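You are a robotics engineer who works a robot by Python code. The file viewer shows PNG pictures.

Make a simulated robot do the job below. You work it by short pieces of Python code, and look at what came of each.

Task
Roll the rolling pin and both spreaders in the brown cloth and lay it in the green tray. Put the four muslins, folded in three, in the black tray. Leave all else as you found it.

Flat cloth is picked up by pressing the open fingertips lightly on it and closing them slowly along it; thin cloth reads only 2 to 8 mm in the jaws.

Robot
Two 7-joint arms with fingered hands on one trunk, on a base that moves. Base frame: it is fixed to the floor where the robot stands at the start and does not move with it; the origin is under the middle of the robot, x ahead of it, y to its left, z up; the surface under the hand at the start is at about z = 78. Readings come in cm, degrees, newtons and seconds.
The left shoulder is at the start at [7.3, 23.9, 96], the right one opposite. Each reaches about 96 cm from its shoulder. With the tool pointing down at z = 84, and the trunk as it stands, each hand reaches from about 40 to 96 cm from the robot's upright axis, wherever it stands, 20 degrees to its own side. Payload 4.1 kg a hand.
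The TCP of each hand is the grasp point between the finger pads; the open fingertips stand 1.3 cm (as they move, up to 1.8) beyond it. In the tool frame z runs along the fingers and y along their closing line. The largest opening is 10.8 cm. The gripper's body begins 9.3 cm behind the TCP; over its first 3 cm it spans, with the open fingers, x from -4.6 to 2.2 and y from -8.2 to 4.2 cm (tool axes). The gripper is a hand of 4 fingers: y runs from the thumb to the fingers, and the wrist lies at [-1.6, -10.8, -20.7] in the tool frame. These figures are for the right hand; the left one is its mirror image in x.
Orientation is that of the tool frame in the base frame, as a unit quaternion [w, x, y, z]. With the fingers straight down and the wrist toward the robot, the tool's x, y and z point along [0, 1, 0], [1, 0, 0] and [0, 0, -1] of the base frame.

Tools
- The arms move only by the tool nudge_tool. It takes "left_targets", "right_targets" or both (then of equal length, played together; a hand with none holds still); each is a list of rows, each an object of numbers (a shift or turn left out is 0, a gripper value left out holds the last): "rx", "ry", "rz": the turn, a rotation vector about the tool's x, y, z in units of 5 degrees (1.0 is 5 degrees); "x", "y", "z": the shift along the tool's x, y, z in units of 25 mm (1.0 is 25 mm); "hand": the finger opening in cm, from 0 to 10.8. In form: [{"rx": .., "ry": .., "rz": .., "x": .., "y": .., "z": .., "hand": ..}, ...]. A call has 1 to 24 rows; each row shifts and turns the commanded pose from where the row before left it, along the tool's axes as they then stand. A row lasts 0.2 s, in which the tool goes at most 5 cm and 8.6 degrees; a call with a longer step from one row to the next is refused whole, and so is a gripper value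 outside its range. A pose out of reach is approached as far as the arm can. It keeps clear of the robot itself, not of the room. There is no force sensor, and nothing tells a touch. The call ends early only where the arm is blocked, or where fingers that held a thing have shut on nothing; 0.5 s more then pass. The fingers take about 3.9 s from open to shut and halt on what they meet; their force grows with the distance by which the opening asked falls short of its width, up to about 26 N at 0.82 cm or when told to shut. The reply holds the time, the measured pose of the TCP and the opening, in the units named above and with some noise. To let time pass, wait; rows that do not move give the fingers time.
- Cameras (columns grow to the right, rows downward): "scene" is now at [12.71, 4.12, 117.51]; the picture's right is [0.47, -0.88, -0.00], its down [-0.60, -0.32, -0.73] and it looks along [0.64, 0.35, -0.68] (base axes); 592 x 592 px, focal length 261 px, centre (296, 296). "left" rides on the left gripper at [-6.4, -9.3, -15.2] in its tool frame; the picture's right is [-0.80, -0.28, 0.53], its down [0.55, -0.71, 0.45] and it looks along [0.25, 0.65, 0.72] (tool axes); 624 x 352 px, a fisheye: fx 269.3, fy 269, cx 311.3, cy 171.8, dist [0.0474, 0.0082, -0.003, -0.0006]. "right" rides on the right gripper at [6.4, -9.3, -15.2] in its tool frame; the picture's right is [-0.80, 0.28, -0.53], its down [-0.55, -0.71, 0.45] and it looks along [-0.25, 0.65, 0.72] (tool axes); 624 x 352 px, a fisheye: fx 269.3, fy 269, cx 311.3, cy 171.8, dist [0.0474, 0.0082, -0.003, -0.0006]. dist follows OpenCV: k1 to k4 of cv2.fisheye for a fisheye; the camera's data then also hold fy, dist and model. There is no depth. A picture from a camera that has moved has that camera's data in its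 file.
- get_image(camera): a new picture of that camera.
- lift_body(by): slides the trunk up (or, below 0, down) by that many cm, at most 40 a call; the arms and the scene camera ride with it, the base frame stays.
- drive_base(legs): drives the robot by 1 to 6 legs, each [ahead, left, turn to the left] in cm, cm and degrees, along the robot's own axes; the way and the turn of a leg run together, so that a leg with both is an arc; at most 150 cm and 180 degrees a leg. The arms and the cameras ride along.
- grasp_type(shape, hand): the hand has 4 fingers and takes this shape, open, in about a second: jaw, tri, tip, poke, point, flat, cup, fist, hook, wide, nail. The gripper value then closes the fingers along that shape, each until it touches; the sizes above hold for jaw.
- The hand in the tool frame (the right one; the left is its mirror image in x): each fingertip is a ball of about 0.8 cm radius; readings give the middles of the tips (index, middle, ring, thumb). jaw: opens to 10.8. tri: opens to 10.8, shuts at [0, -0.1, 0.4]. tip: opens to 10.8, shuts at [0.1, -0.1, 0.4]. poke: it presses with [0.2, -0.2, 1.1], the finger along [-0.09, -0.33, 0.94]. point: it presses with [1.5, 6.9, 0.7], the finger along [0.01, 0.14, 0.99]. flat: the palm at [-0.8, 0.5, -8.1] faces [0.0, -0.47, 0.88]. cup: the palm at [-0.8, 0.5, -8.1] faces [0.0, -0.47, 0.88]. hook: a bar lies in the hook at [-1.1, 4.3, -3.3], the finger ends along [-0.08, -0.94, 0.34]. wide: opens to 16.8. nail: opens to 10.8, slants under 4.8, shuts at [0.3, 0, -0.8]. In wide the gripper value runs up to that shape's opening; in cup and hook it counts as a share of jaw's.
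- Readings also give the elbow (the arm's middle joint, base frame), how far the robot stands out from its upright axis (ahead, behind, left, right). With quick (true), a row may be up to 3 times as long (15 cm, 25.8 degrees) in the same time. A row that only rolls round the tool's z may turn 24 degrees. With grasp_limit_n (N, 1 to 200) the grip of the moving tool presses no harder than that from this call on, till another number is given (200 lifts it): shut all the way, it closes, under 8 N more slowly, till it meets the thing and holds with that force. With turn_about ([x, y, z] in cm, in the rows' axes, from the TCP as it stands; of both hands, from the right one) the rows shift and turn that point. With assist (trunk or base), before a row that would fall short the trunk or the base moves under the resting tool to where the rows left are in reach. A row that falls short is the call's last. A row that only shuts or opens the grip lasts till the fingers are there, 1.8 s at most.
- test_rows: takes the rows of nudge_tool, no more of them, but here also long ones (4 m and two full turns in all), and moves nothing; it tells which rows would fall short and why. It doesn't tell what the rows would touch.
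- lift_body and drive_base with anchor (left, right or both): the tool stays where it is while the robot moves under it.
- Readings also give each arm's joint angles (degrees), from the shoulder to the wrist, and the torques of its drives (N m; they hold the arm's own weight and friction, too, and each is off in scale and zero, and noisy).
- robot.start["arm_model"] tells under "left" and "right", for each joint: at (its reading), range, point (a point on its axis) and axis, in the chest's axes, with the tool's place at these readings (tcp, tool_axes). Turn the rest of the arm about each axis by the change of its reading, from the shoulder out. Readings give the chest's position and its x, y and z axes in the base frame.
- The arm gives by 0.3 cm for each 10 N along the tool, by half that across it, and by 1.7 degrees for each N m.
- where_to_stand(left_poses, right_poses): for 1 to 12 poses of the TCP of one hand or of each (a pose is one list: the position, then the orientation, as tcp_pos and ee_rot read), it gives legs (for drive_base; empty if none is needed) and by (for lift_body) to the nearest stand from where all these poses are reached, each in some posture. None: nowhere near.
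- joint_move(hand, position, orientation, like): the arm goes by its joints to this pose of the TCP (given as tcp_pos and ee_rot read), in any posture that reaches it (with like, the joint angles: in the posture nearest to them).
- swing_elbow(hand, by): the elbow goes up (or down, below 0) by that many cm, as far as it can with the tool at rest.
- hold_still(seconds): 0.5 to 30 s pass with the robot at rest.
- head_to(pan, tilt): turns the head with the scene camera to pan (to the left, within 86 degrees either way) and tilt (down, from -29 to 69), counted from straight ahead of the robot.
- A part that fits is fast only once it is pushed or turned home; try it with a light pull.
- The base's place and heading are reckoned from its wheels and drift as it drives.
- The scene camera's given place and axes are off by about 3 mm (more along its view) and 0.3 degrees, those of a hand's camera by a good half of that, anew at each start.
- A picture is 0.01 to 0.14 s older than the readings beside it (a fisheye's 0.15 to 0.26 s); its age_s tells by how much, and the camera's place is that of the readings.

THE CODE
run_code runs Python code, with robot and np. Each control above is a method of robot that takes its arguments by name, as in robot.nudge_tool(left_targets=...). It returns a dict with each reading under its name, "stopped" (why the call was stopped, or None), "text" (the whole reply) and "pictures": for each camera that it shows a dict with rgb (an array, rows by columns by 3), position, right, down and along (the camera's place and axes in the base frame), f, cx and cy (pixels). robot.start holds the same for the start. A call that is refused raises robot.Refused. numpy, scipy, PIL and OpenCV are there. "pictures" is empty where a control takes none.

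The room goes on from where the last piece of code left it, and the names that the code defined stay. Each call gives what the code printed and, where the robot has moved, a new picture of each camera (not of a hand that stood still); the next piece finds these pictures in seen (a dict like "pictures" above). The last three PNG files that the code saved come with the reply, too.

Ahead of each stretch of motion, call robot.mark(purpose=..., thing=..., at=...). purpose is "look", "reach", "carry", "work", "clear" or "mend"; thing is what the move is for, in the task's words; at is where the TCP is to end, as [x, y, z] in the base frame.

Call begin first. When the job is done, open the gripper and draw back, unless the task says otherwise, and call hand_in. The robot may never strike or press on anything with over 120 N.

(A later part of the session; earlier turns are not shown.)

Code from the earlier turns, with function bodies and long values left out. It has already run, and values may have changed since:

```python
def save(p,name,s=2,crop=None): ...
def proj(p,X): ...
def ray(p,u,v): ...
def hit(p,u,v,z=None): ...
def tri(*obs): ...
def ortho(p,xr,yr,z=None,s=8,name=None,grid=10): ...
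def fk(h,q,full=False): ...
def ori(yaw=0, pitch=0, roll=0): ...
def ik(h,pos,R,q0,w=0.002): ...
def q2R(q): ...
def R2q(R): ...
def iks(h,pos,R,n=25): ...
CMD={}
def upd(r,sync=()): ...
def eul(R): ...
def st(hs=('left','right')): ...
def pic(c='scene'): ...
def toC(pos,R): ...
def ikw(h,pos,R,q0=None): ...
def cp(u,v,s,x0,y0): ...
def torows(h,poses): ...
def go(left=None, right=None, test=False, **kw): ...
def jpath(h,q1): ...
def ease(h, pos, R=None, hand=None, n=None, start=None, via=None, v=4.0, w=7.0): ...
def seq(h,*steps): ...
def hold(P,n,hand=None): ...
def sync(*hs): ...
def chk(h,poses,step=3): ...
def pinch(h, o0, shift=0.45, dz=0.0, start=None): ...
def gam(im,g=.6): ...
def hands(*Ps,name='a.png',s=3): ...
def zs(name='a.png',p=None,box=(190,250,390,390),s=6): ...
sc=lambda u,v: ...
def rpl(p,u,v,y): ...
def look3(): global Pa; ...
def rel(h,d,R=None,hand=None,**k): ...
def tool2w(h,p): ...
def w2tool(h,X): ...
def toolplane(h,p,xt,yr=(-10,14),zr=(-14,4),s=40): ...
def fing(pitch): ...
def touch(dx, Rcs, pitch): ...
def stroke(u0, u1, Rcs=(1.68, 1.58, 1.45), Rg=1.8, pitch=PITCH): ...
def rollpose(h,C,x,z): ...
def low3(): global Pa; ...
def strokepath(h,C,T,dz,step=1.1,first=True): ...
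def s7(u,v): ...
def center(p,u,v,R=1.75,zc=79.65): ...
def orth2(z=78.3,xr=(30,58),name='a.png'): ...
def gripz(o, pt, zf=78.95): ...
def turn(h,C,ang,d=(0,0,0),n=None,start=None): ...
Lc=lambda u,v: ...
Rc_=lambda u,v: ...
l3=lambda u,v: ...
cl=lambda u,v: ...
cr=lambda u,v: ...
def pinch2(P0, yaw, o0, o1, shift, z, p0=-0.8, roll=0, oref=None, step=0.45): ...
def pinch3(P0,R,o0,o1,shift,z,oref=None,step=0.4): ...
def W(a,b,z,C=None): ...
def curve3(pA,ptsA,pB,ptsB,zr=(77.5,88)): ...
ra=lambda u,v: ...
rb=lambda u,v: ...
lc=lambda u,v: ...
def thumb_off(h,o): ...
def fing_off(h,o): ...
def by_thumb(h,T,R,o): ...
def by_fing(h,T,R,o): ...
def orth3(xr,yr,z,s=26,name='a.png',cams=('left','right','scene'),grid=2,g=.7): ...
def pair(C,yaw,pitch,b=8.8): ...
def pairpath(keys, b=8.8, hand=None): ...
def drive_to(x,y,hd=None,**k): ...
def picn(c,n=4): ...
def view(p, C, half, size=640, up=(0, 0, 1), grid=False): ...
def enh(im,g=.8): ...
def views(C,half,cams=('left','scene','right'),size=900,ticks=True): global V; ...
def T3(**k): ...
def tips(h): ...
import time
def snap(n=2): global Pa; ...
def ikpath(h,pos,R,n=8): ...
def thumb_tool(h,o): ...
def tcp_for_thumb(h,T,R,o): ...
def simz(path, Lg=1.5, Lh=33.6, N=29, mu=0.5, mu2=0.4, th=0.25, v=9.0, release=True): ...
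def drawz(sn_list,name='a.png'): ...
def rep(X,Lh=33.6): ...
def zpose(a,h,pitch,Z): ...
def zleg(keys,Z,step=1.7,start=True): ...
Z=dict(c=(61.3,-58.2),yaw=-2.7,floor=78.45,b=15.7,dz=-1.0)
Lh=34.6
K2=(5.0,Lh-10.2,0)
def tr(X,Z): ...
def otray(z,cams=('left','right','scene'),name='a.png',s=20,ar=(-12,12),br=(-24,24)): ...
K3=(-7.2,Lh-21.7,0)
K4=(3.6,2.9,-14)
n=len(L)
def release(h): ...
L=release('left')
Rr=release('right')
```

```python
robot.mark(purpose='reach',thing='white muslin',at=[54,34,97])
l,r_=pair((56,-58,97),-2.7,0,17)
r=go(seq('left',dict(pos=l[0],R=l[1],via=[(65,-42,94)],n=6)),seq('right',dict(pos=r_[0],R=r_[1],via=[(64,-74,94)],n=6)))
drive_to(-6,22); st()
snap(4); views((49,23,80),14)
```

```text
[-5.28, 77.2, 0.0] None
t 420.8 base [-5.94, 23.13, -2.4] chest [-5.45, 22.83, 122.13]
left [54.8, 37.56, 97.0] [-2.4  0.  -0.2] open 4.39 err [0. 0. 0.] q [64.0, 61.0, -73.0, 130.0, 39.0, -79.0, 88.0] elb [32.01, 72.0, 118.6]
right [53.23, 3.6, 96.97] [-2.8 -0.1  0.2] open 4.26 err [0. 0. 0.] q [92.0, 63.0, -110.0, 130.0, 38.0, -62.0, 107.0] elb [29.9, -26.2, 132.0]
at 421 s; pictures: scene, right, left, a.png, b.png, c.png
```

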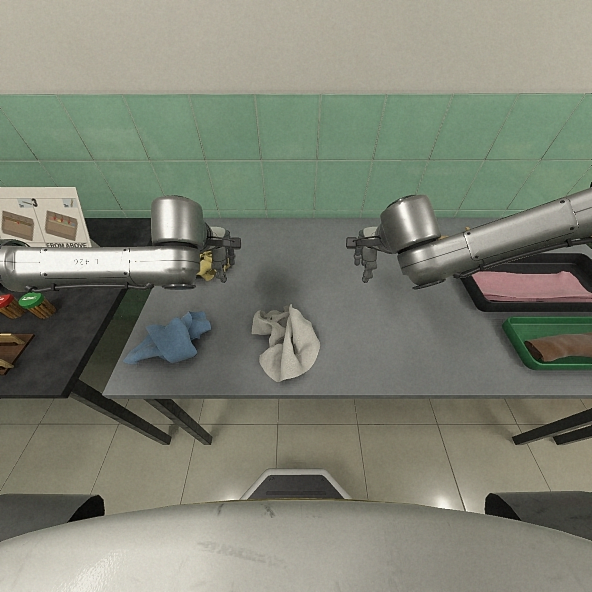

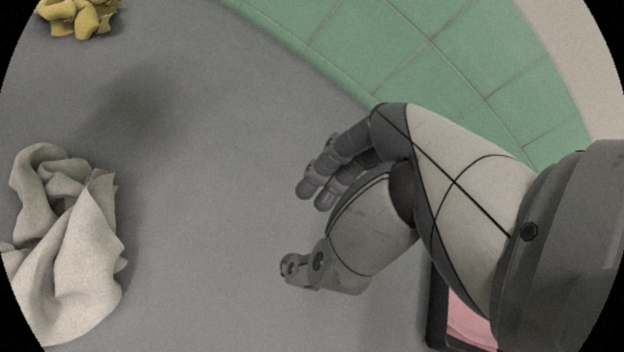

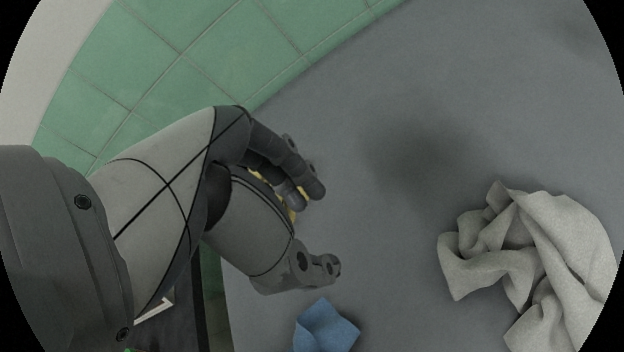

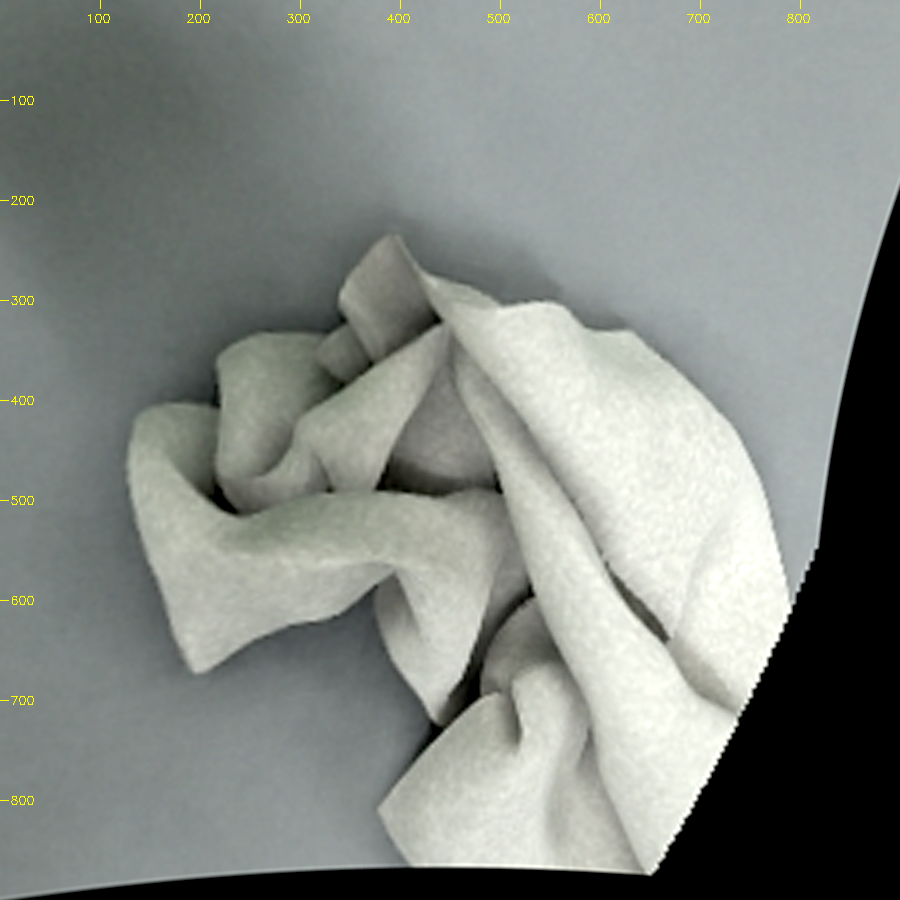

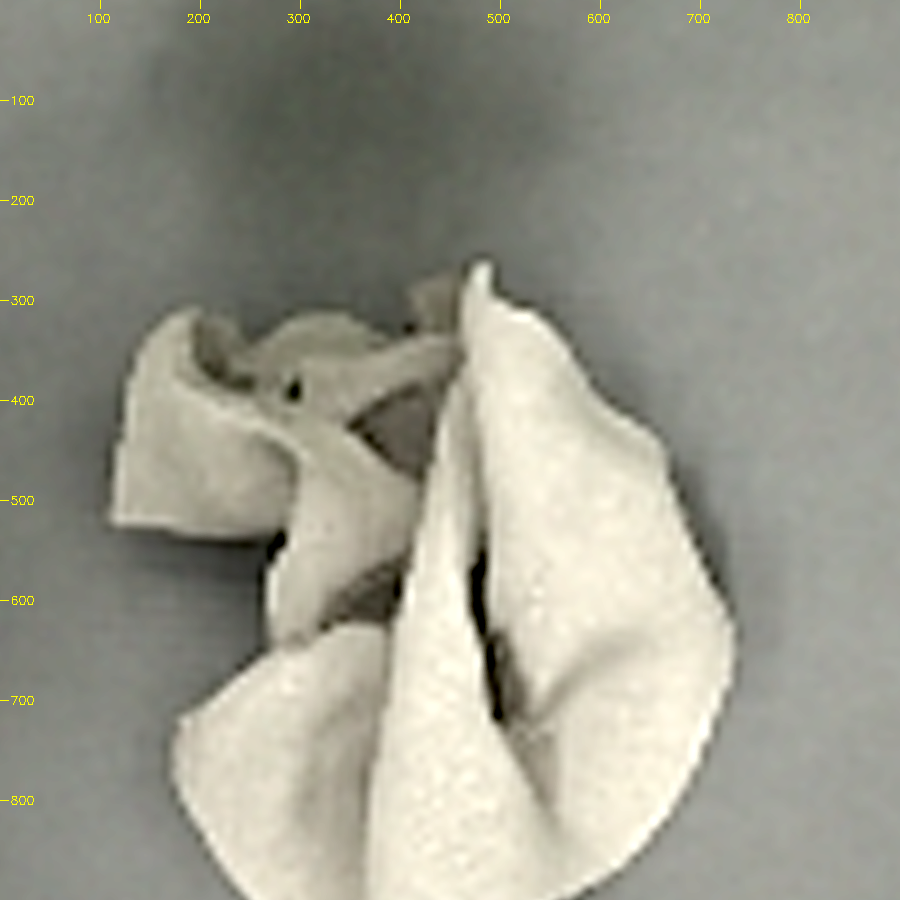

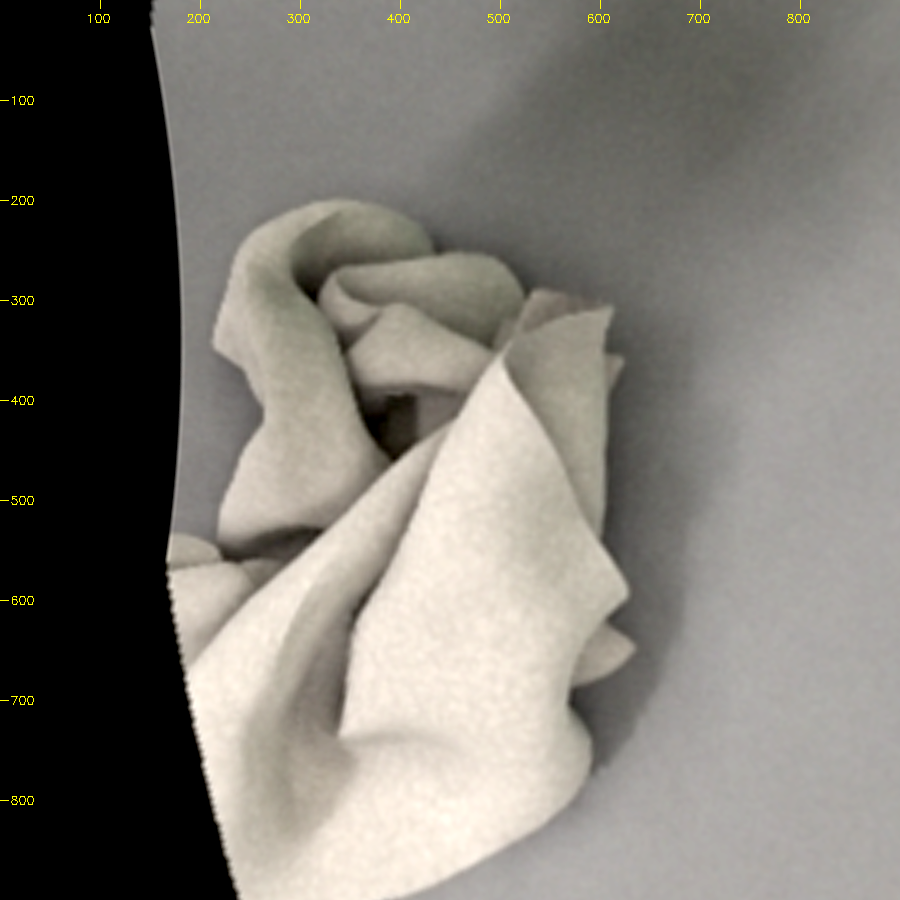

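```python
Pk=T3(s=(465,295),r=(503,356))[0]; print(Pk,T3(l=(395,237),s=(483,262),r=(612,307)))
R1=ori(-55,0,0); G1=np.array([Pk[0]-0.5,Pk[1]-0.1,83.3])
L=seq('left',dict(pos=G1+[0,0,4.5],R=R1,hand=3.4,via=[(52,25,94)]))
chk('left',L,3)
robot.mark(purpose='reach',thing='white muslin',at=G1.tolist())
r=go(L); st(['left']); print(tips('left'))
Vold=dict(V); snap(3); views((52,22,83),7)
```

```text
[51.62 22.31 84.08] (array([55.22, 21.57, 81.62]), [0.29, 0.43, 0.18])
left [55. 37. 97.] [63.0, 60.0, -74.0, 129.0, 39.0, -78.0, 86.0] 0.0 [ 32.  71. 118.]
left [53. 31. 95.] [64.0, 56.0, -76.0, 128.0, 38.0, -68.0, 74.0] 0.0 [ 34.  69. 117.]
left [52. 25. 92.] [65.0, 51.0, -80.0, 123.0, 39.0, -58.0, 60.0] 0.0 [ 36.  66. 116.]
left [51. 22. 88.] [65.0, 47.0, -84.0, 118.0, 42.0, -48.0, 47.0] 0.0 [ 37.  64. 114.]
t 423.2 base [-5.93, 23.13, -2.4] chest [-5.42, 22.89, 122.13]
left [51.06, 22.31, 87.75] [-54.8  -0.    0.4] open 3.51 err [-0.06  0.1  -0.05] q [64.0, 47.0, -84.0, 118.0, 41.0, -49.0, 47.0] elb [36.4, 64.6, 114.0]
[[51.71 19.82 87.23]
 [53.36 20.82 87.3 ]
 [54.84 21.9  87.73]
 [49.69 24.53 87.47]]
at 423 s; pictures: scene, left, a.png, b.png, c.png
```

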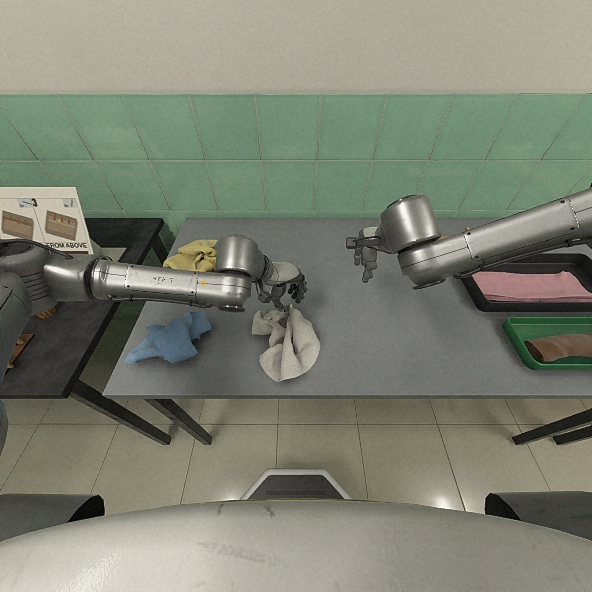

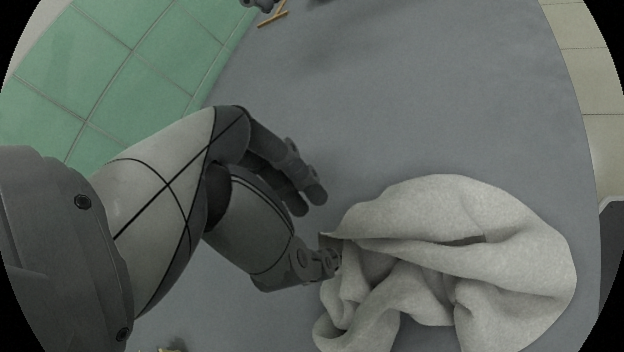

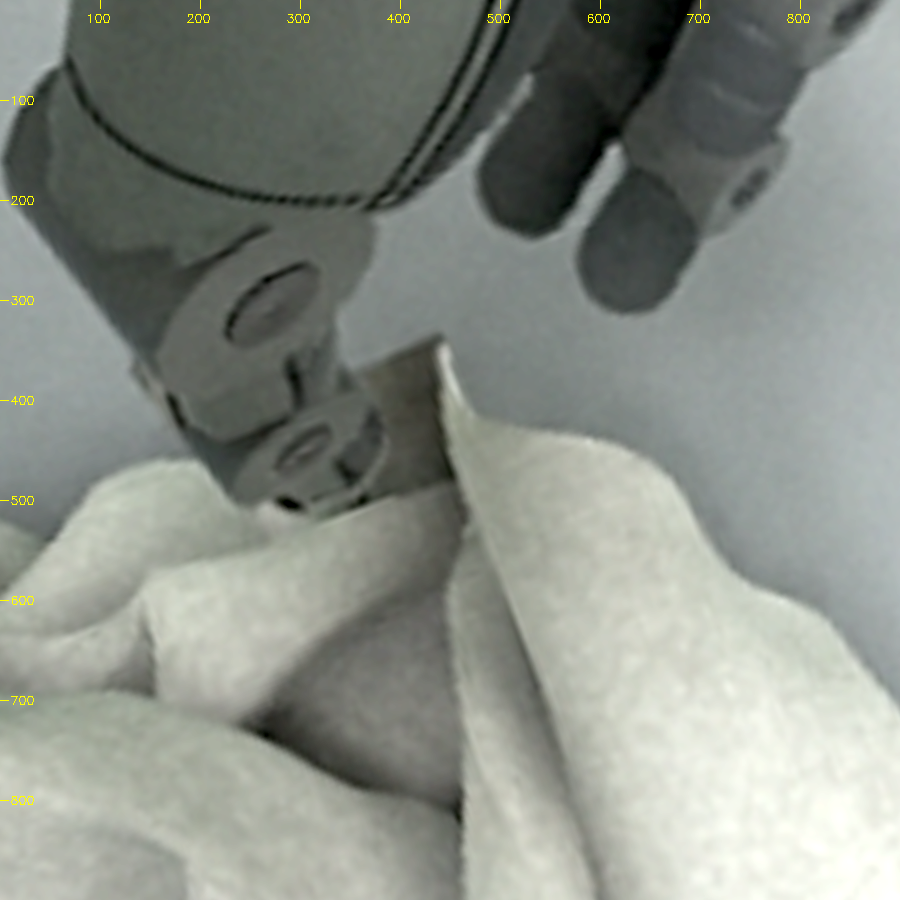

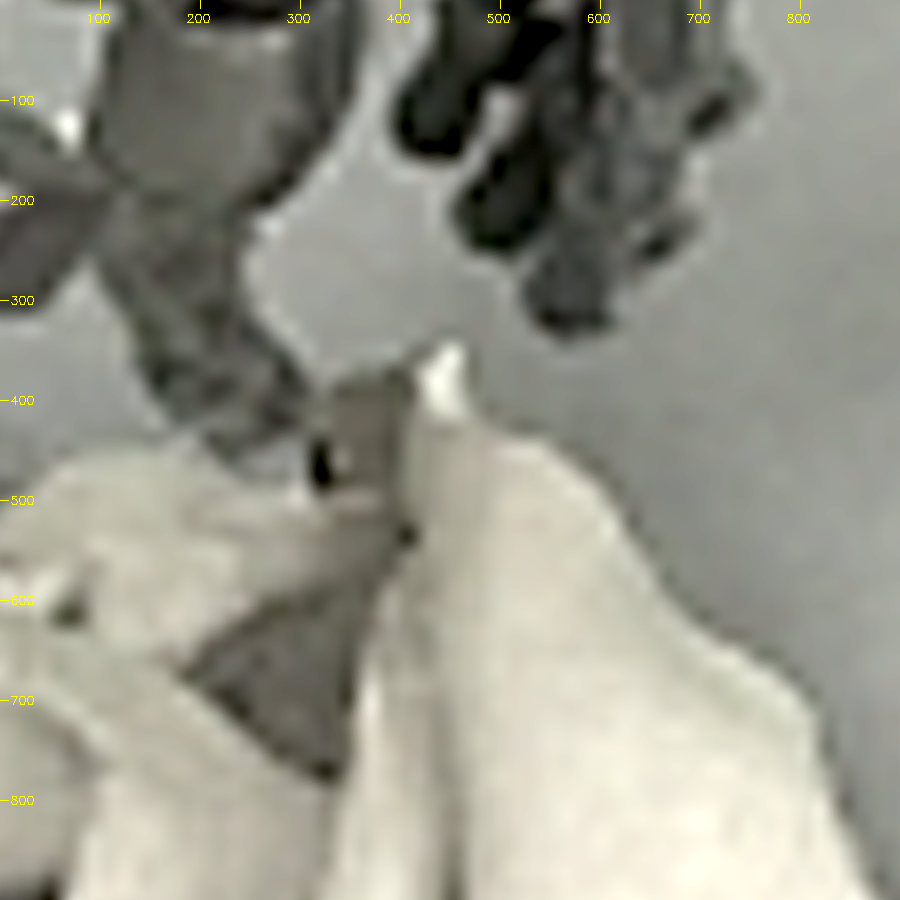

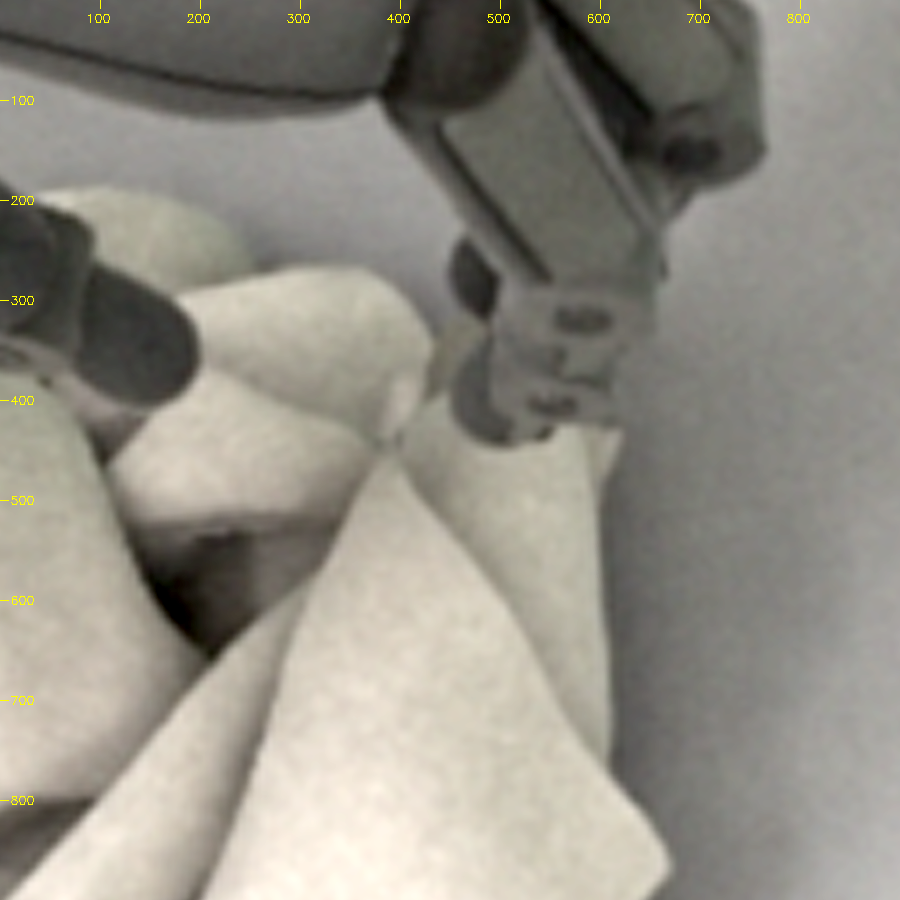

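```python
print(T3(l=(450,425),r=(388,450)))
G1=np.array([51.3,22.2,83.15])
P=seq('left',dict(pos=G1,n=4))+[(G1,R1,v) for v in (2.7,2.0,1.4,0,0,0)]
r=go(P,grasp_limit_n=15); st(['left'])
robot.mark(purpose='work',thing='white muslin',at=[64,16,128])
r=go(seq('left',dict(pos=G1+[0.5,0,6],n=4))); st(['left'])
snap(1); views((52,22,86),9)
```

```text
(array([51.21, 22.2 , 84.74]), [0.17, 0.17])
t 426.5 base [-5.93, 23.13, -2.4] chest [-5.43, 22.89, 122.13]
left [51.26, 22.29, 83.09] [-55.1  -0.1   0.1] open 0.67 err [-0.04  0.09 -0.06] q [60.0, 44.0, -85.0, 114.0, 37.0, -46.0, 45.0] elb [35.6, 64.0, 110.8]
t 428.0 base [-5.93, 23.13, -2.4] chest [-5.42, 22.9, 122.08]
left [51.74, 22.28, 89.13] [-55.1  -0.1   0.1] open 0.25 err [-0.06  0.08 -0.02] q [67.0, 47.0, -84.0, 118.0, 44.0, -49.0, 46.0] elb [36.8, 64.5, 115.4]
at 428 s; pictures: scene, left, a.png, b.png, c.png
```

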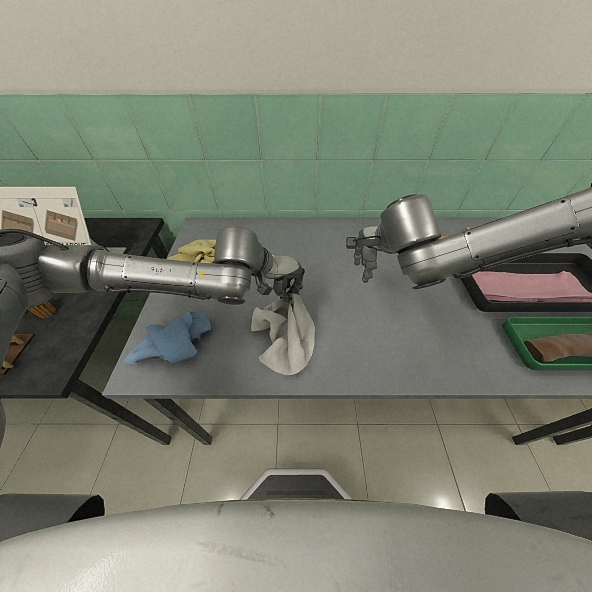

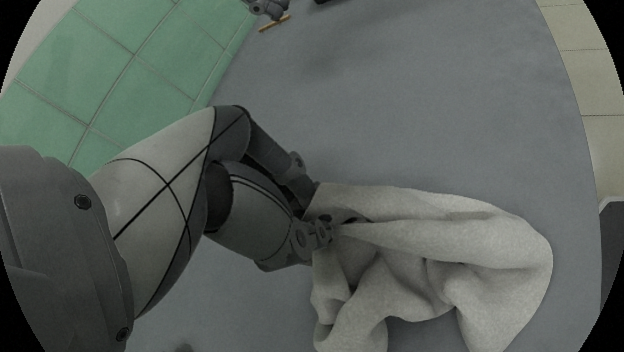

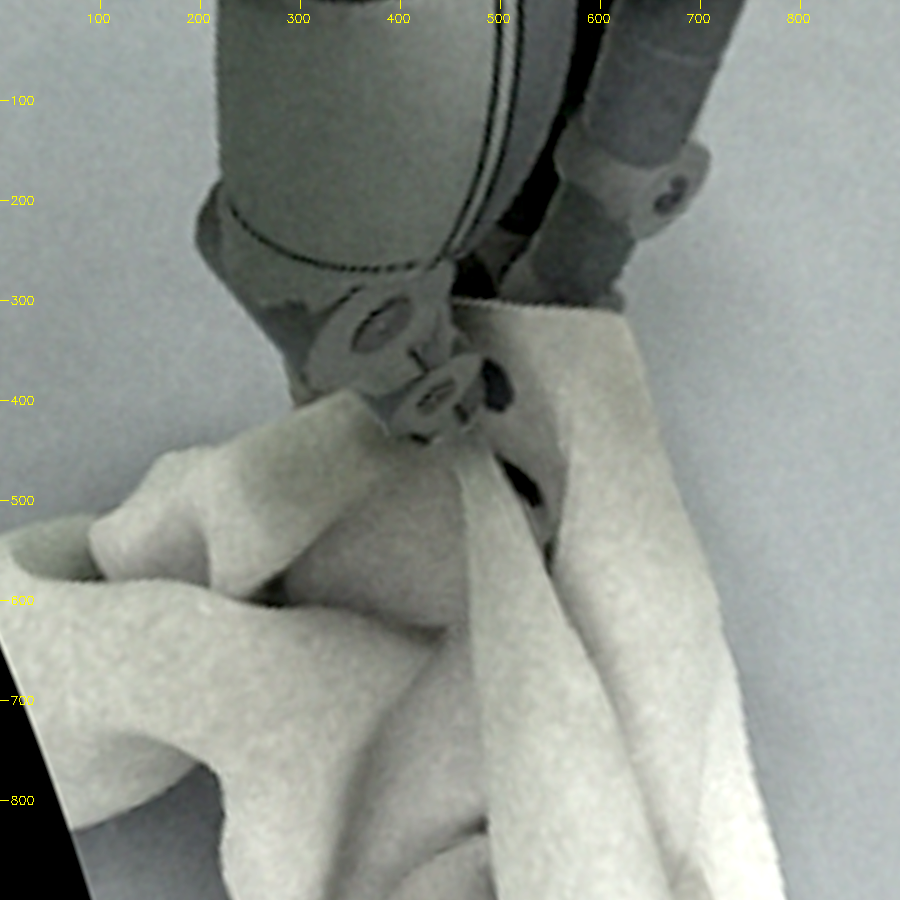

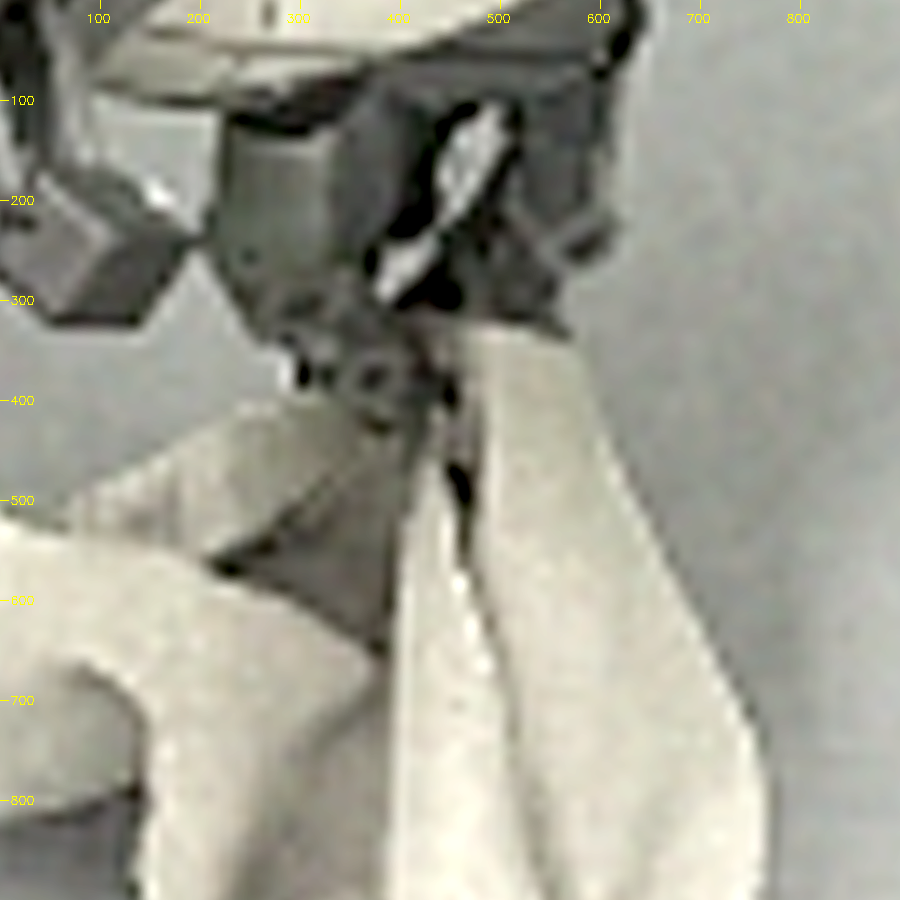

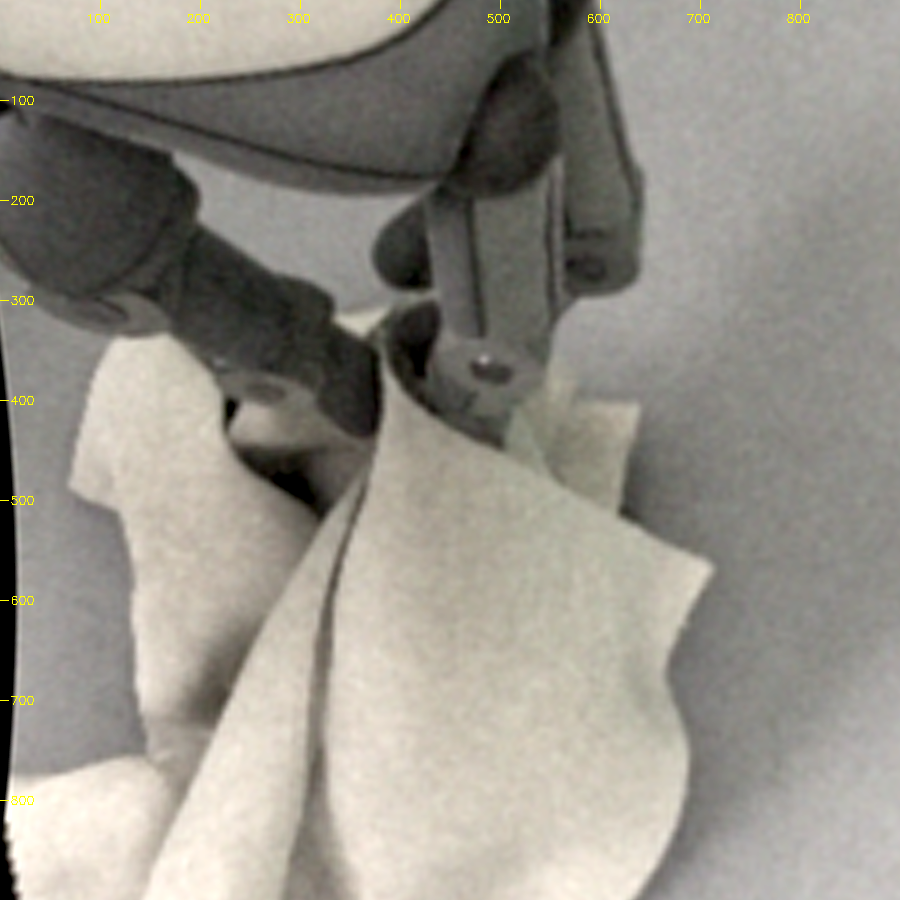

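```python
L=seq('left',dict(pos=np.array([62,18,126.]),R=ori(-25,10,0),via=[(53,22,106)],n=15))
Rr=seq('right',dict(pos=np.array([56,-3,99.]),R=ori(-8,0,60),hand=3.2,n=13))
chk('left',L,5); chk('right',Rr,4)
r=go(L,Rr); st(); time.sleep(2.5); snap(2); views((62,18,103),26)
```

```text
left [ 54.  22. 101.] [76.0, 50.0, -77.0, 124.0, 50.0, -58.0, 56.0] 0.0 [ 38.  64. 122.]
left [ 57.  20. 115.] [88.0, 50.0, -70.0, 119.0, 60.0, -67.0, 63.0] 0.0 [ 39.  62. 129.]
left [ 62.  18. 126.] [99.0, 45.0, -67.0, 106.0, 67.0, -74.0, 64.0] 0.0 [ 39.  57. 136.]
right [53.  3. 97.] [91.0, 65.0, -109.0, 130.0, 38.0, -60.0, 107.0] 0.0 [ 29. -27. 131.]
right [54.  1. 98.] [80.0, 75.0, -102.0, 127.0, 29.0, -38.0, 113.0] 0.0 [ 23. -33. 128.]
right [55. -1. 98.] [60.0, 80.0, -86.0, 120.0, 20.0, -17.0, 122.0] 0.0 [ 18. -36. 123.]
right [56. -3. 99.] [38.0, 77.0, -63.0, 113.0, 20.0, -3.0, 124.0] 0.0 [ 14. -37. 116.]
t 432.4 base [-5.93, 23.13, -2.4] chest [-5.45, 22.78, 122.2]
left [62.01, 18.09, 125.94] [-25.2  10.2   0.2] open 0.0 err [ 0.01  0.09 -0.06] q [99.0, 46.0, -67.0, 106.0, 66.0, -74.0, 65.0] elb [39.1, 57.4, 135.6]
right [56.09, -2.91, 98.99] [-7.7  0.4 60. ] open 3.4 err [ 0.09  0.09 -0.01] q [38.0, 77.0, -64.0, 112.0, 14.0, -2.0, 130.0] elb [14.2, -36.9, 116.5]
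at 434 s; pictures: scene, right, left, a.png, b.png, c.png
```

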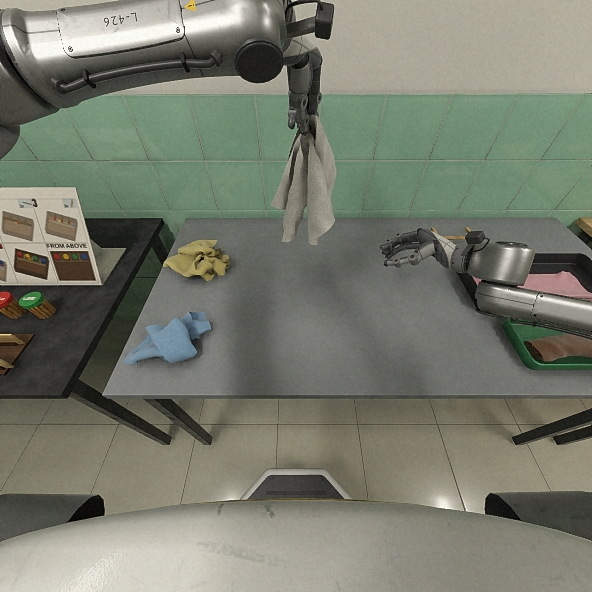

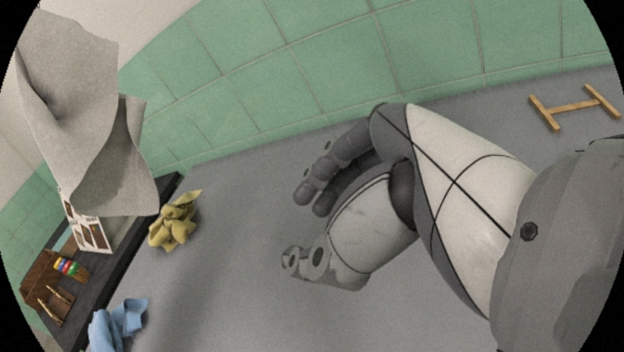

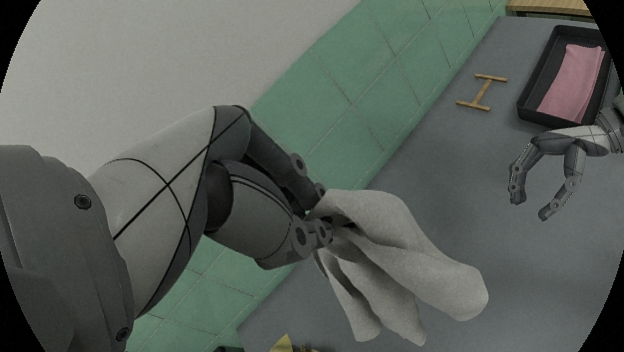

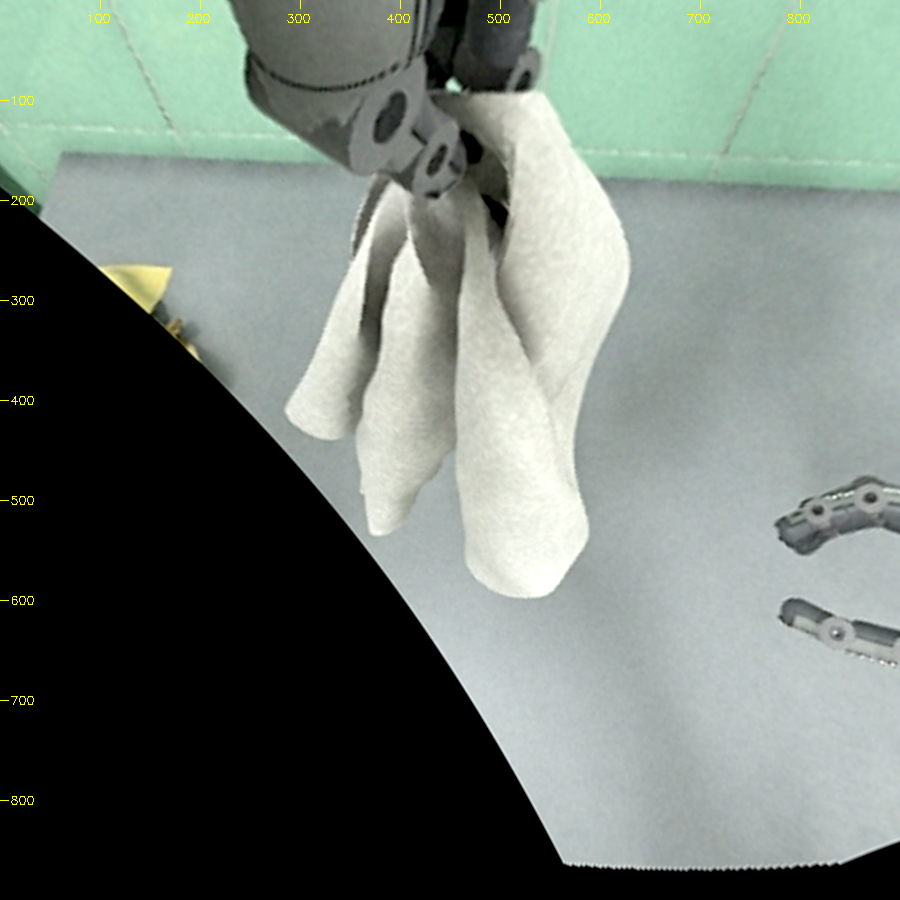

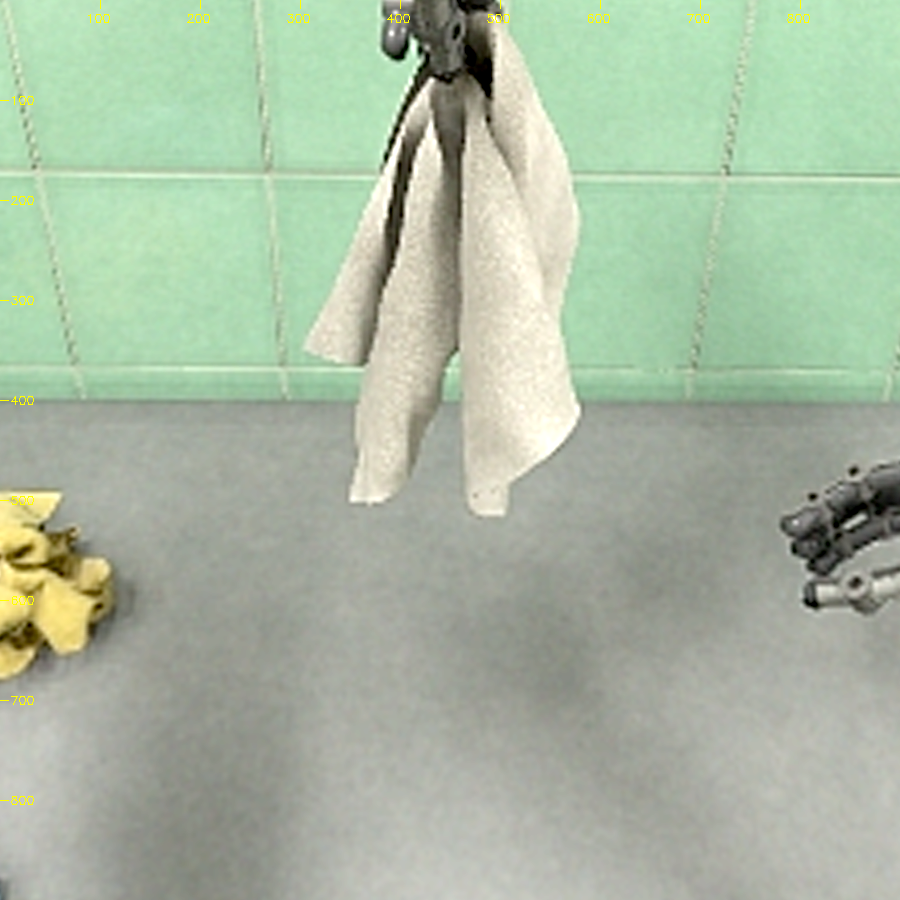

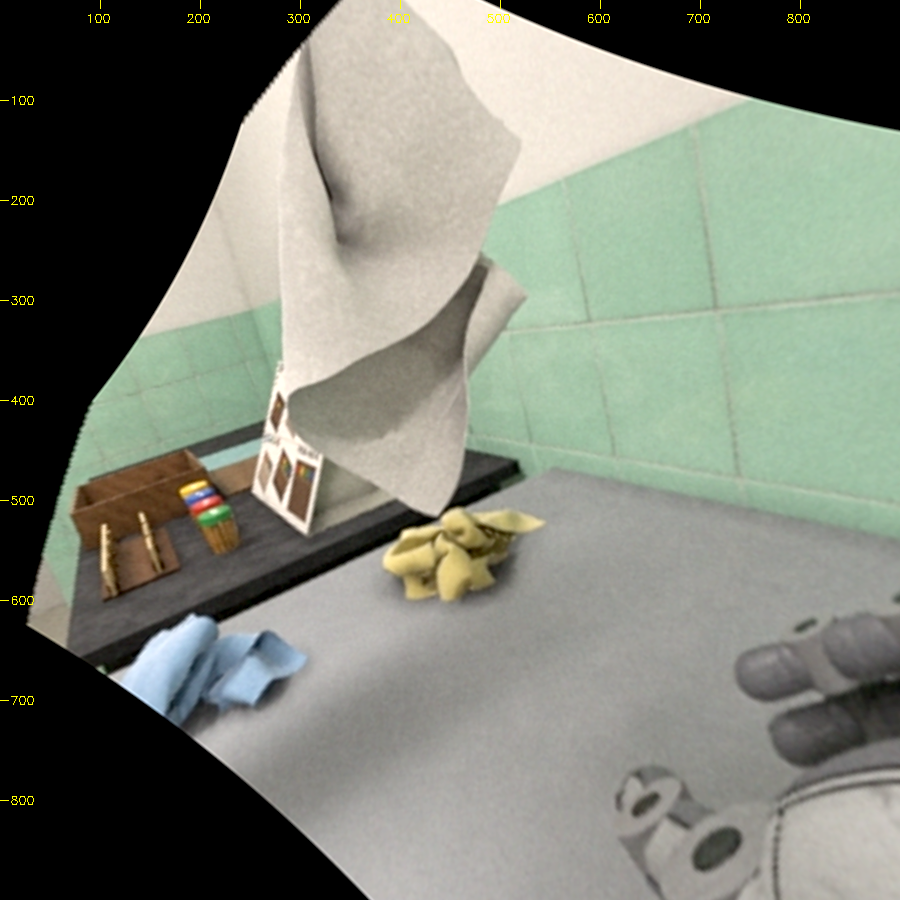

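```python
snap(4); views((64,14,114),14)
```

```text
at 434 s; pictures: a.png, b.png, c.png
```

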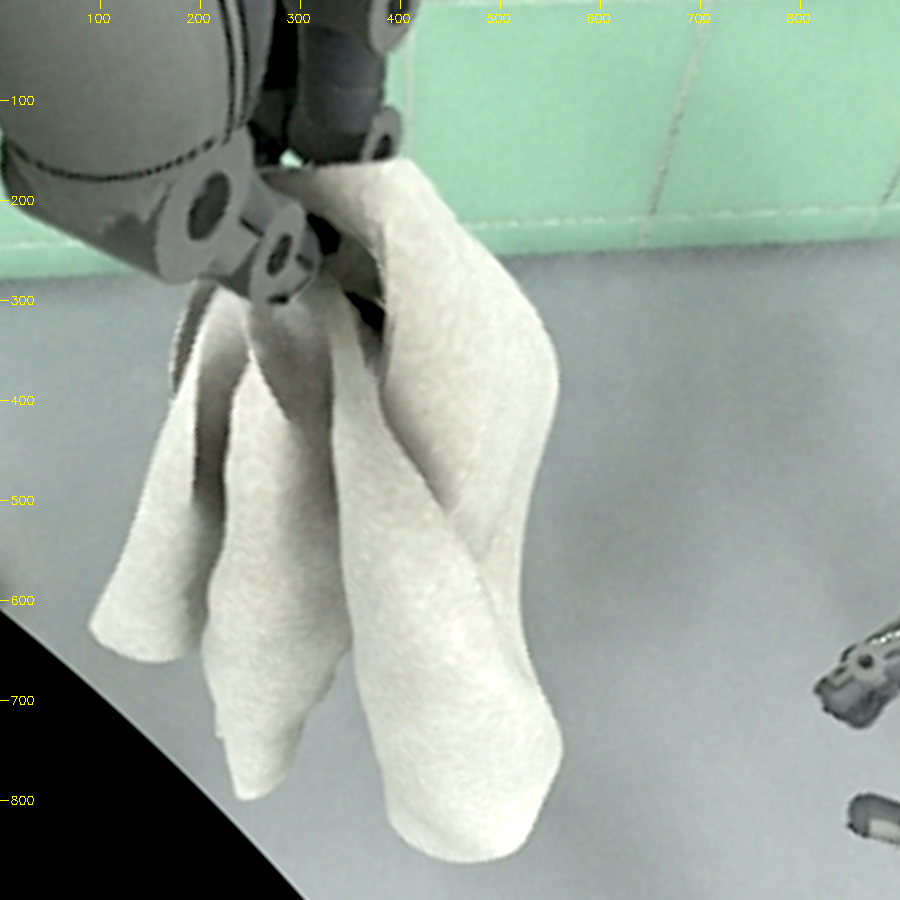

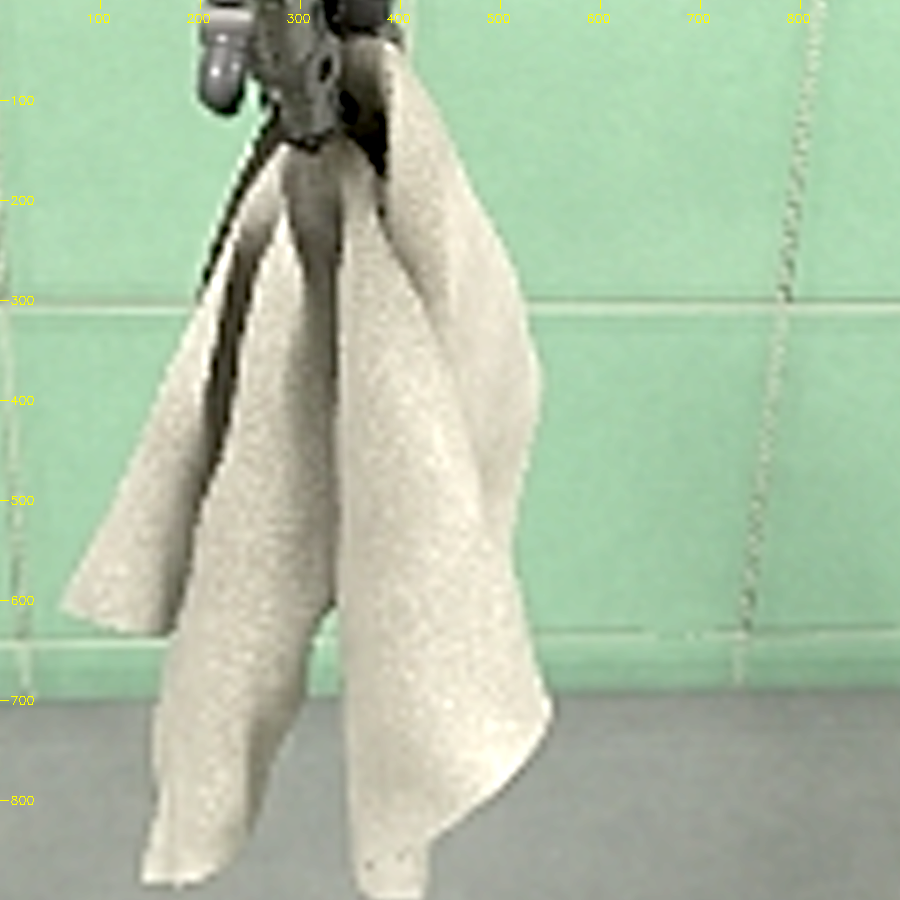

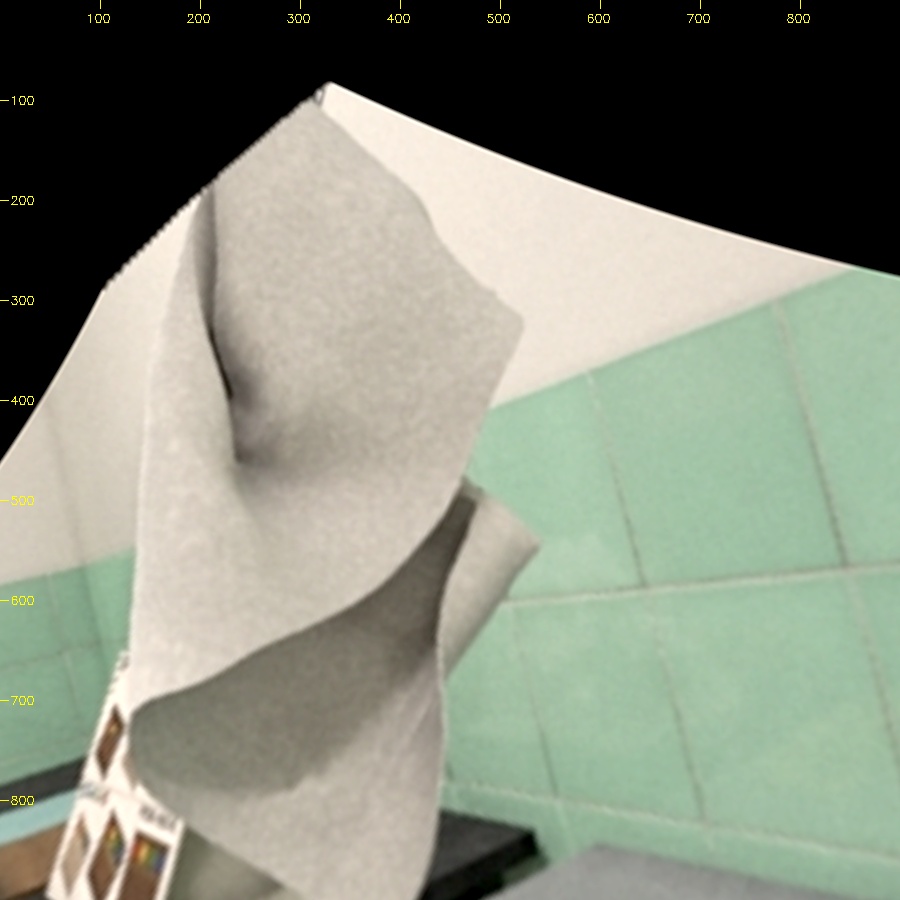

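```python
def along(c,u,v,ds):
    p=V[c]; d=ray(p,u,v)
    for t in ds:
        X=p['position']+t*d; print(round(t,1),X.round(1),{k:proj(V[k],X).round().tolist() for k in V if k!=c})
along('right',523,320,np.arange(28,38,1.5))
print(); along('right',420,200,np.arange(28,36,1.5))
print(); along('right',450,510,np.arange(26,35,1.5))
print(); along('right',540,545,np.arange(30,44,2))
```

```text
28.0 [ 63.9   9.1 116.7] {'left': [620.0, 388.0], 'scene': [611.0, 369.0]}
29.5 [ 64.9  10.2 117. ] {'left': [578.0, 359.0], 'scene': [571.0, 349.0]}
31.0 [ 65.9  11.3 117.2] {'left': [536.0, 331.0], 'scene': [532.0, 330.0]}
32.5 [ 66.8  12.4 117.5] {'left': [494.0, 302.0], 'scene': [493.0, 311.0]}
34.0 [ 67.8  13.5 117.7] {'left': [454.0, 275.0], 'scene': [455.0, 292.0]}
35.5 [ 68.8  14.6 118. ] {'left': [413.0, 247.0], 'scene': [417.0, 273.0]}
37.0 [ 69.8  15.7 118.2] {'left': [373.0, 220.0], 'scene': [380.0, 255.0]}

28.0 [ 61.8   9.6 120.4] {'left': [646.0, 369.0], 'scene': [616.0, 283.0]}
29.5 [ 62.7  10.8 120.8] {'left': [597.0, 334.0], 'scene': [573.0, 258.0]}
31.0 [ 63.6  11.9 121.3] {'left': [548.0, 299.0], 'scene': [531.0, 233.0]}
32.5 [ 64.5  13.  121.7] {'left': [499.0, 263.0], 'scene': [489.0, 209.0]}
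34.0 [ 65.4  14.2 122.2] {'left': [449.0, 228.0], 'scene': [449.0, 185.0]}
35.5 [ 66.2  15.3 122.6] {'left': [399.0, 192.0], 'scene': [408.0, 161.0]}

26.0 [ 60.5   9.8 112.2] {'left': [597.0, 563.0], 'scene': [601.0, 553.0]}
27.5 [ 61.3  11.  112.2] {'left': [553.0, 542.0], 'scene': [556.0, 540.0]}
29.0 [ 62.2  12.2 112.2] {'left': [511.0, 522.0], 'scene': [512.0, 528.0]}
30.5 [ 63.1  13.4 112.2] {'left': [469.0, 502.0], 'scene': [469.0, 515.0]}
32.0 [ 63.9  14.6 112.2] {'left': [428.0, 483.0], 'scene': [427.0, 503.0]}
33.5 [ 64.8  15.9 112.2] {'left': [388.0, 464.0], 'scene': [386.0, 491.0]}

30 [ 64.6  11.6 110.5] {'left': [512.0, 481.0], 'scene': [518.0, 535.0]}
32 [ 65.9  13.1 110.4] {'left': [463.0, 456.0], 'scene': [465.0, 520.0]}
34 [ 67.1  14.6 110.3] {'left': [415.0, 431.0], 'scene': [414.0, 506.0]}
36 [ 68.4  16.2 110.2] {'left': [369.0, 408.0], 'scene': [365.0, 492.0]}
38 [ 69.7  17.7 110.1] {'left': [325.0, 385.0], 'scene': [317.0, 478.0]}
40 [ 71.   19.2 110. ] {'left': [282.0, 363.0], 'scene': [270.0, 465.0]}
42 [ 72.3  20.8 109.9] {'left': [240.0, 341.0], 'scene': [224.0, 452.0]}
at 434 s; pictures: none, as the robot has not moved
```

```python
views((60,16,101),8)
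```

```text
at 434 s; pictures: a.png, b.png, c.png
```

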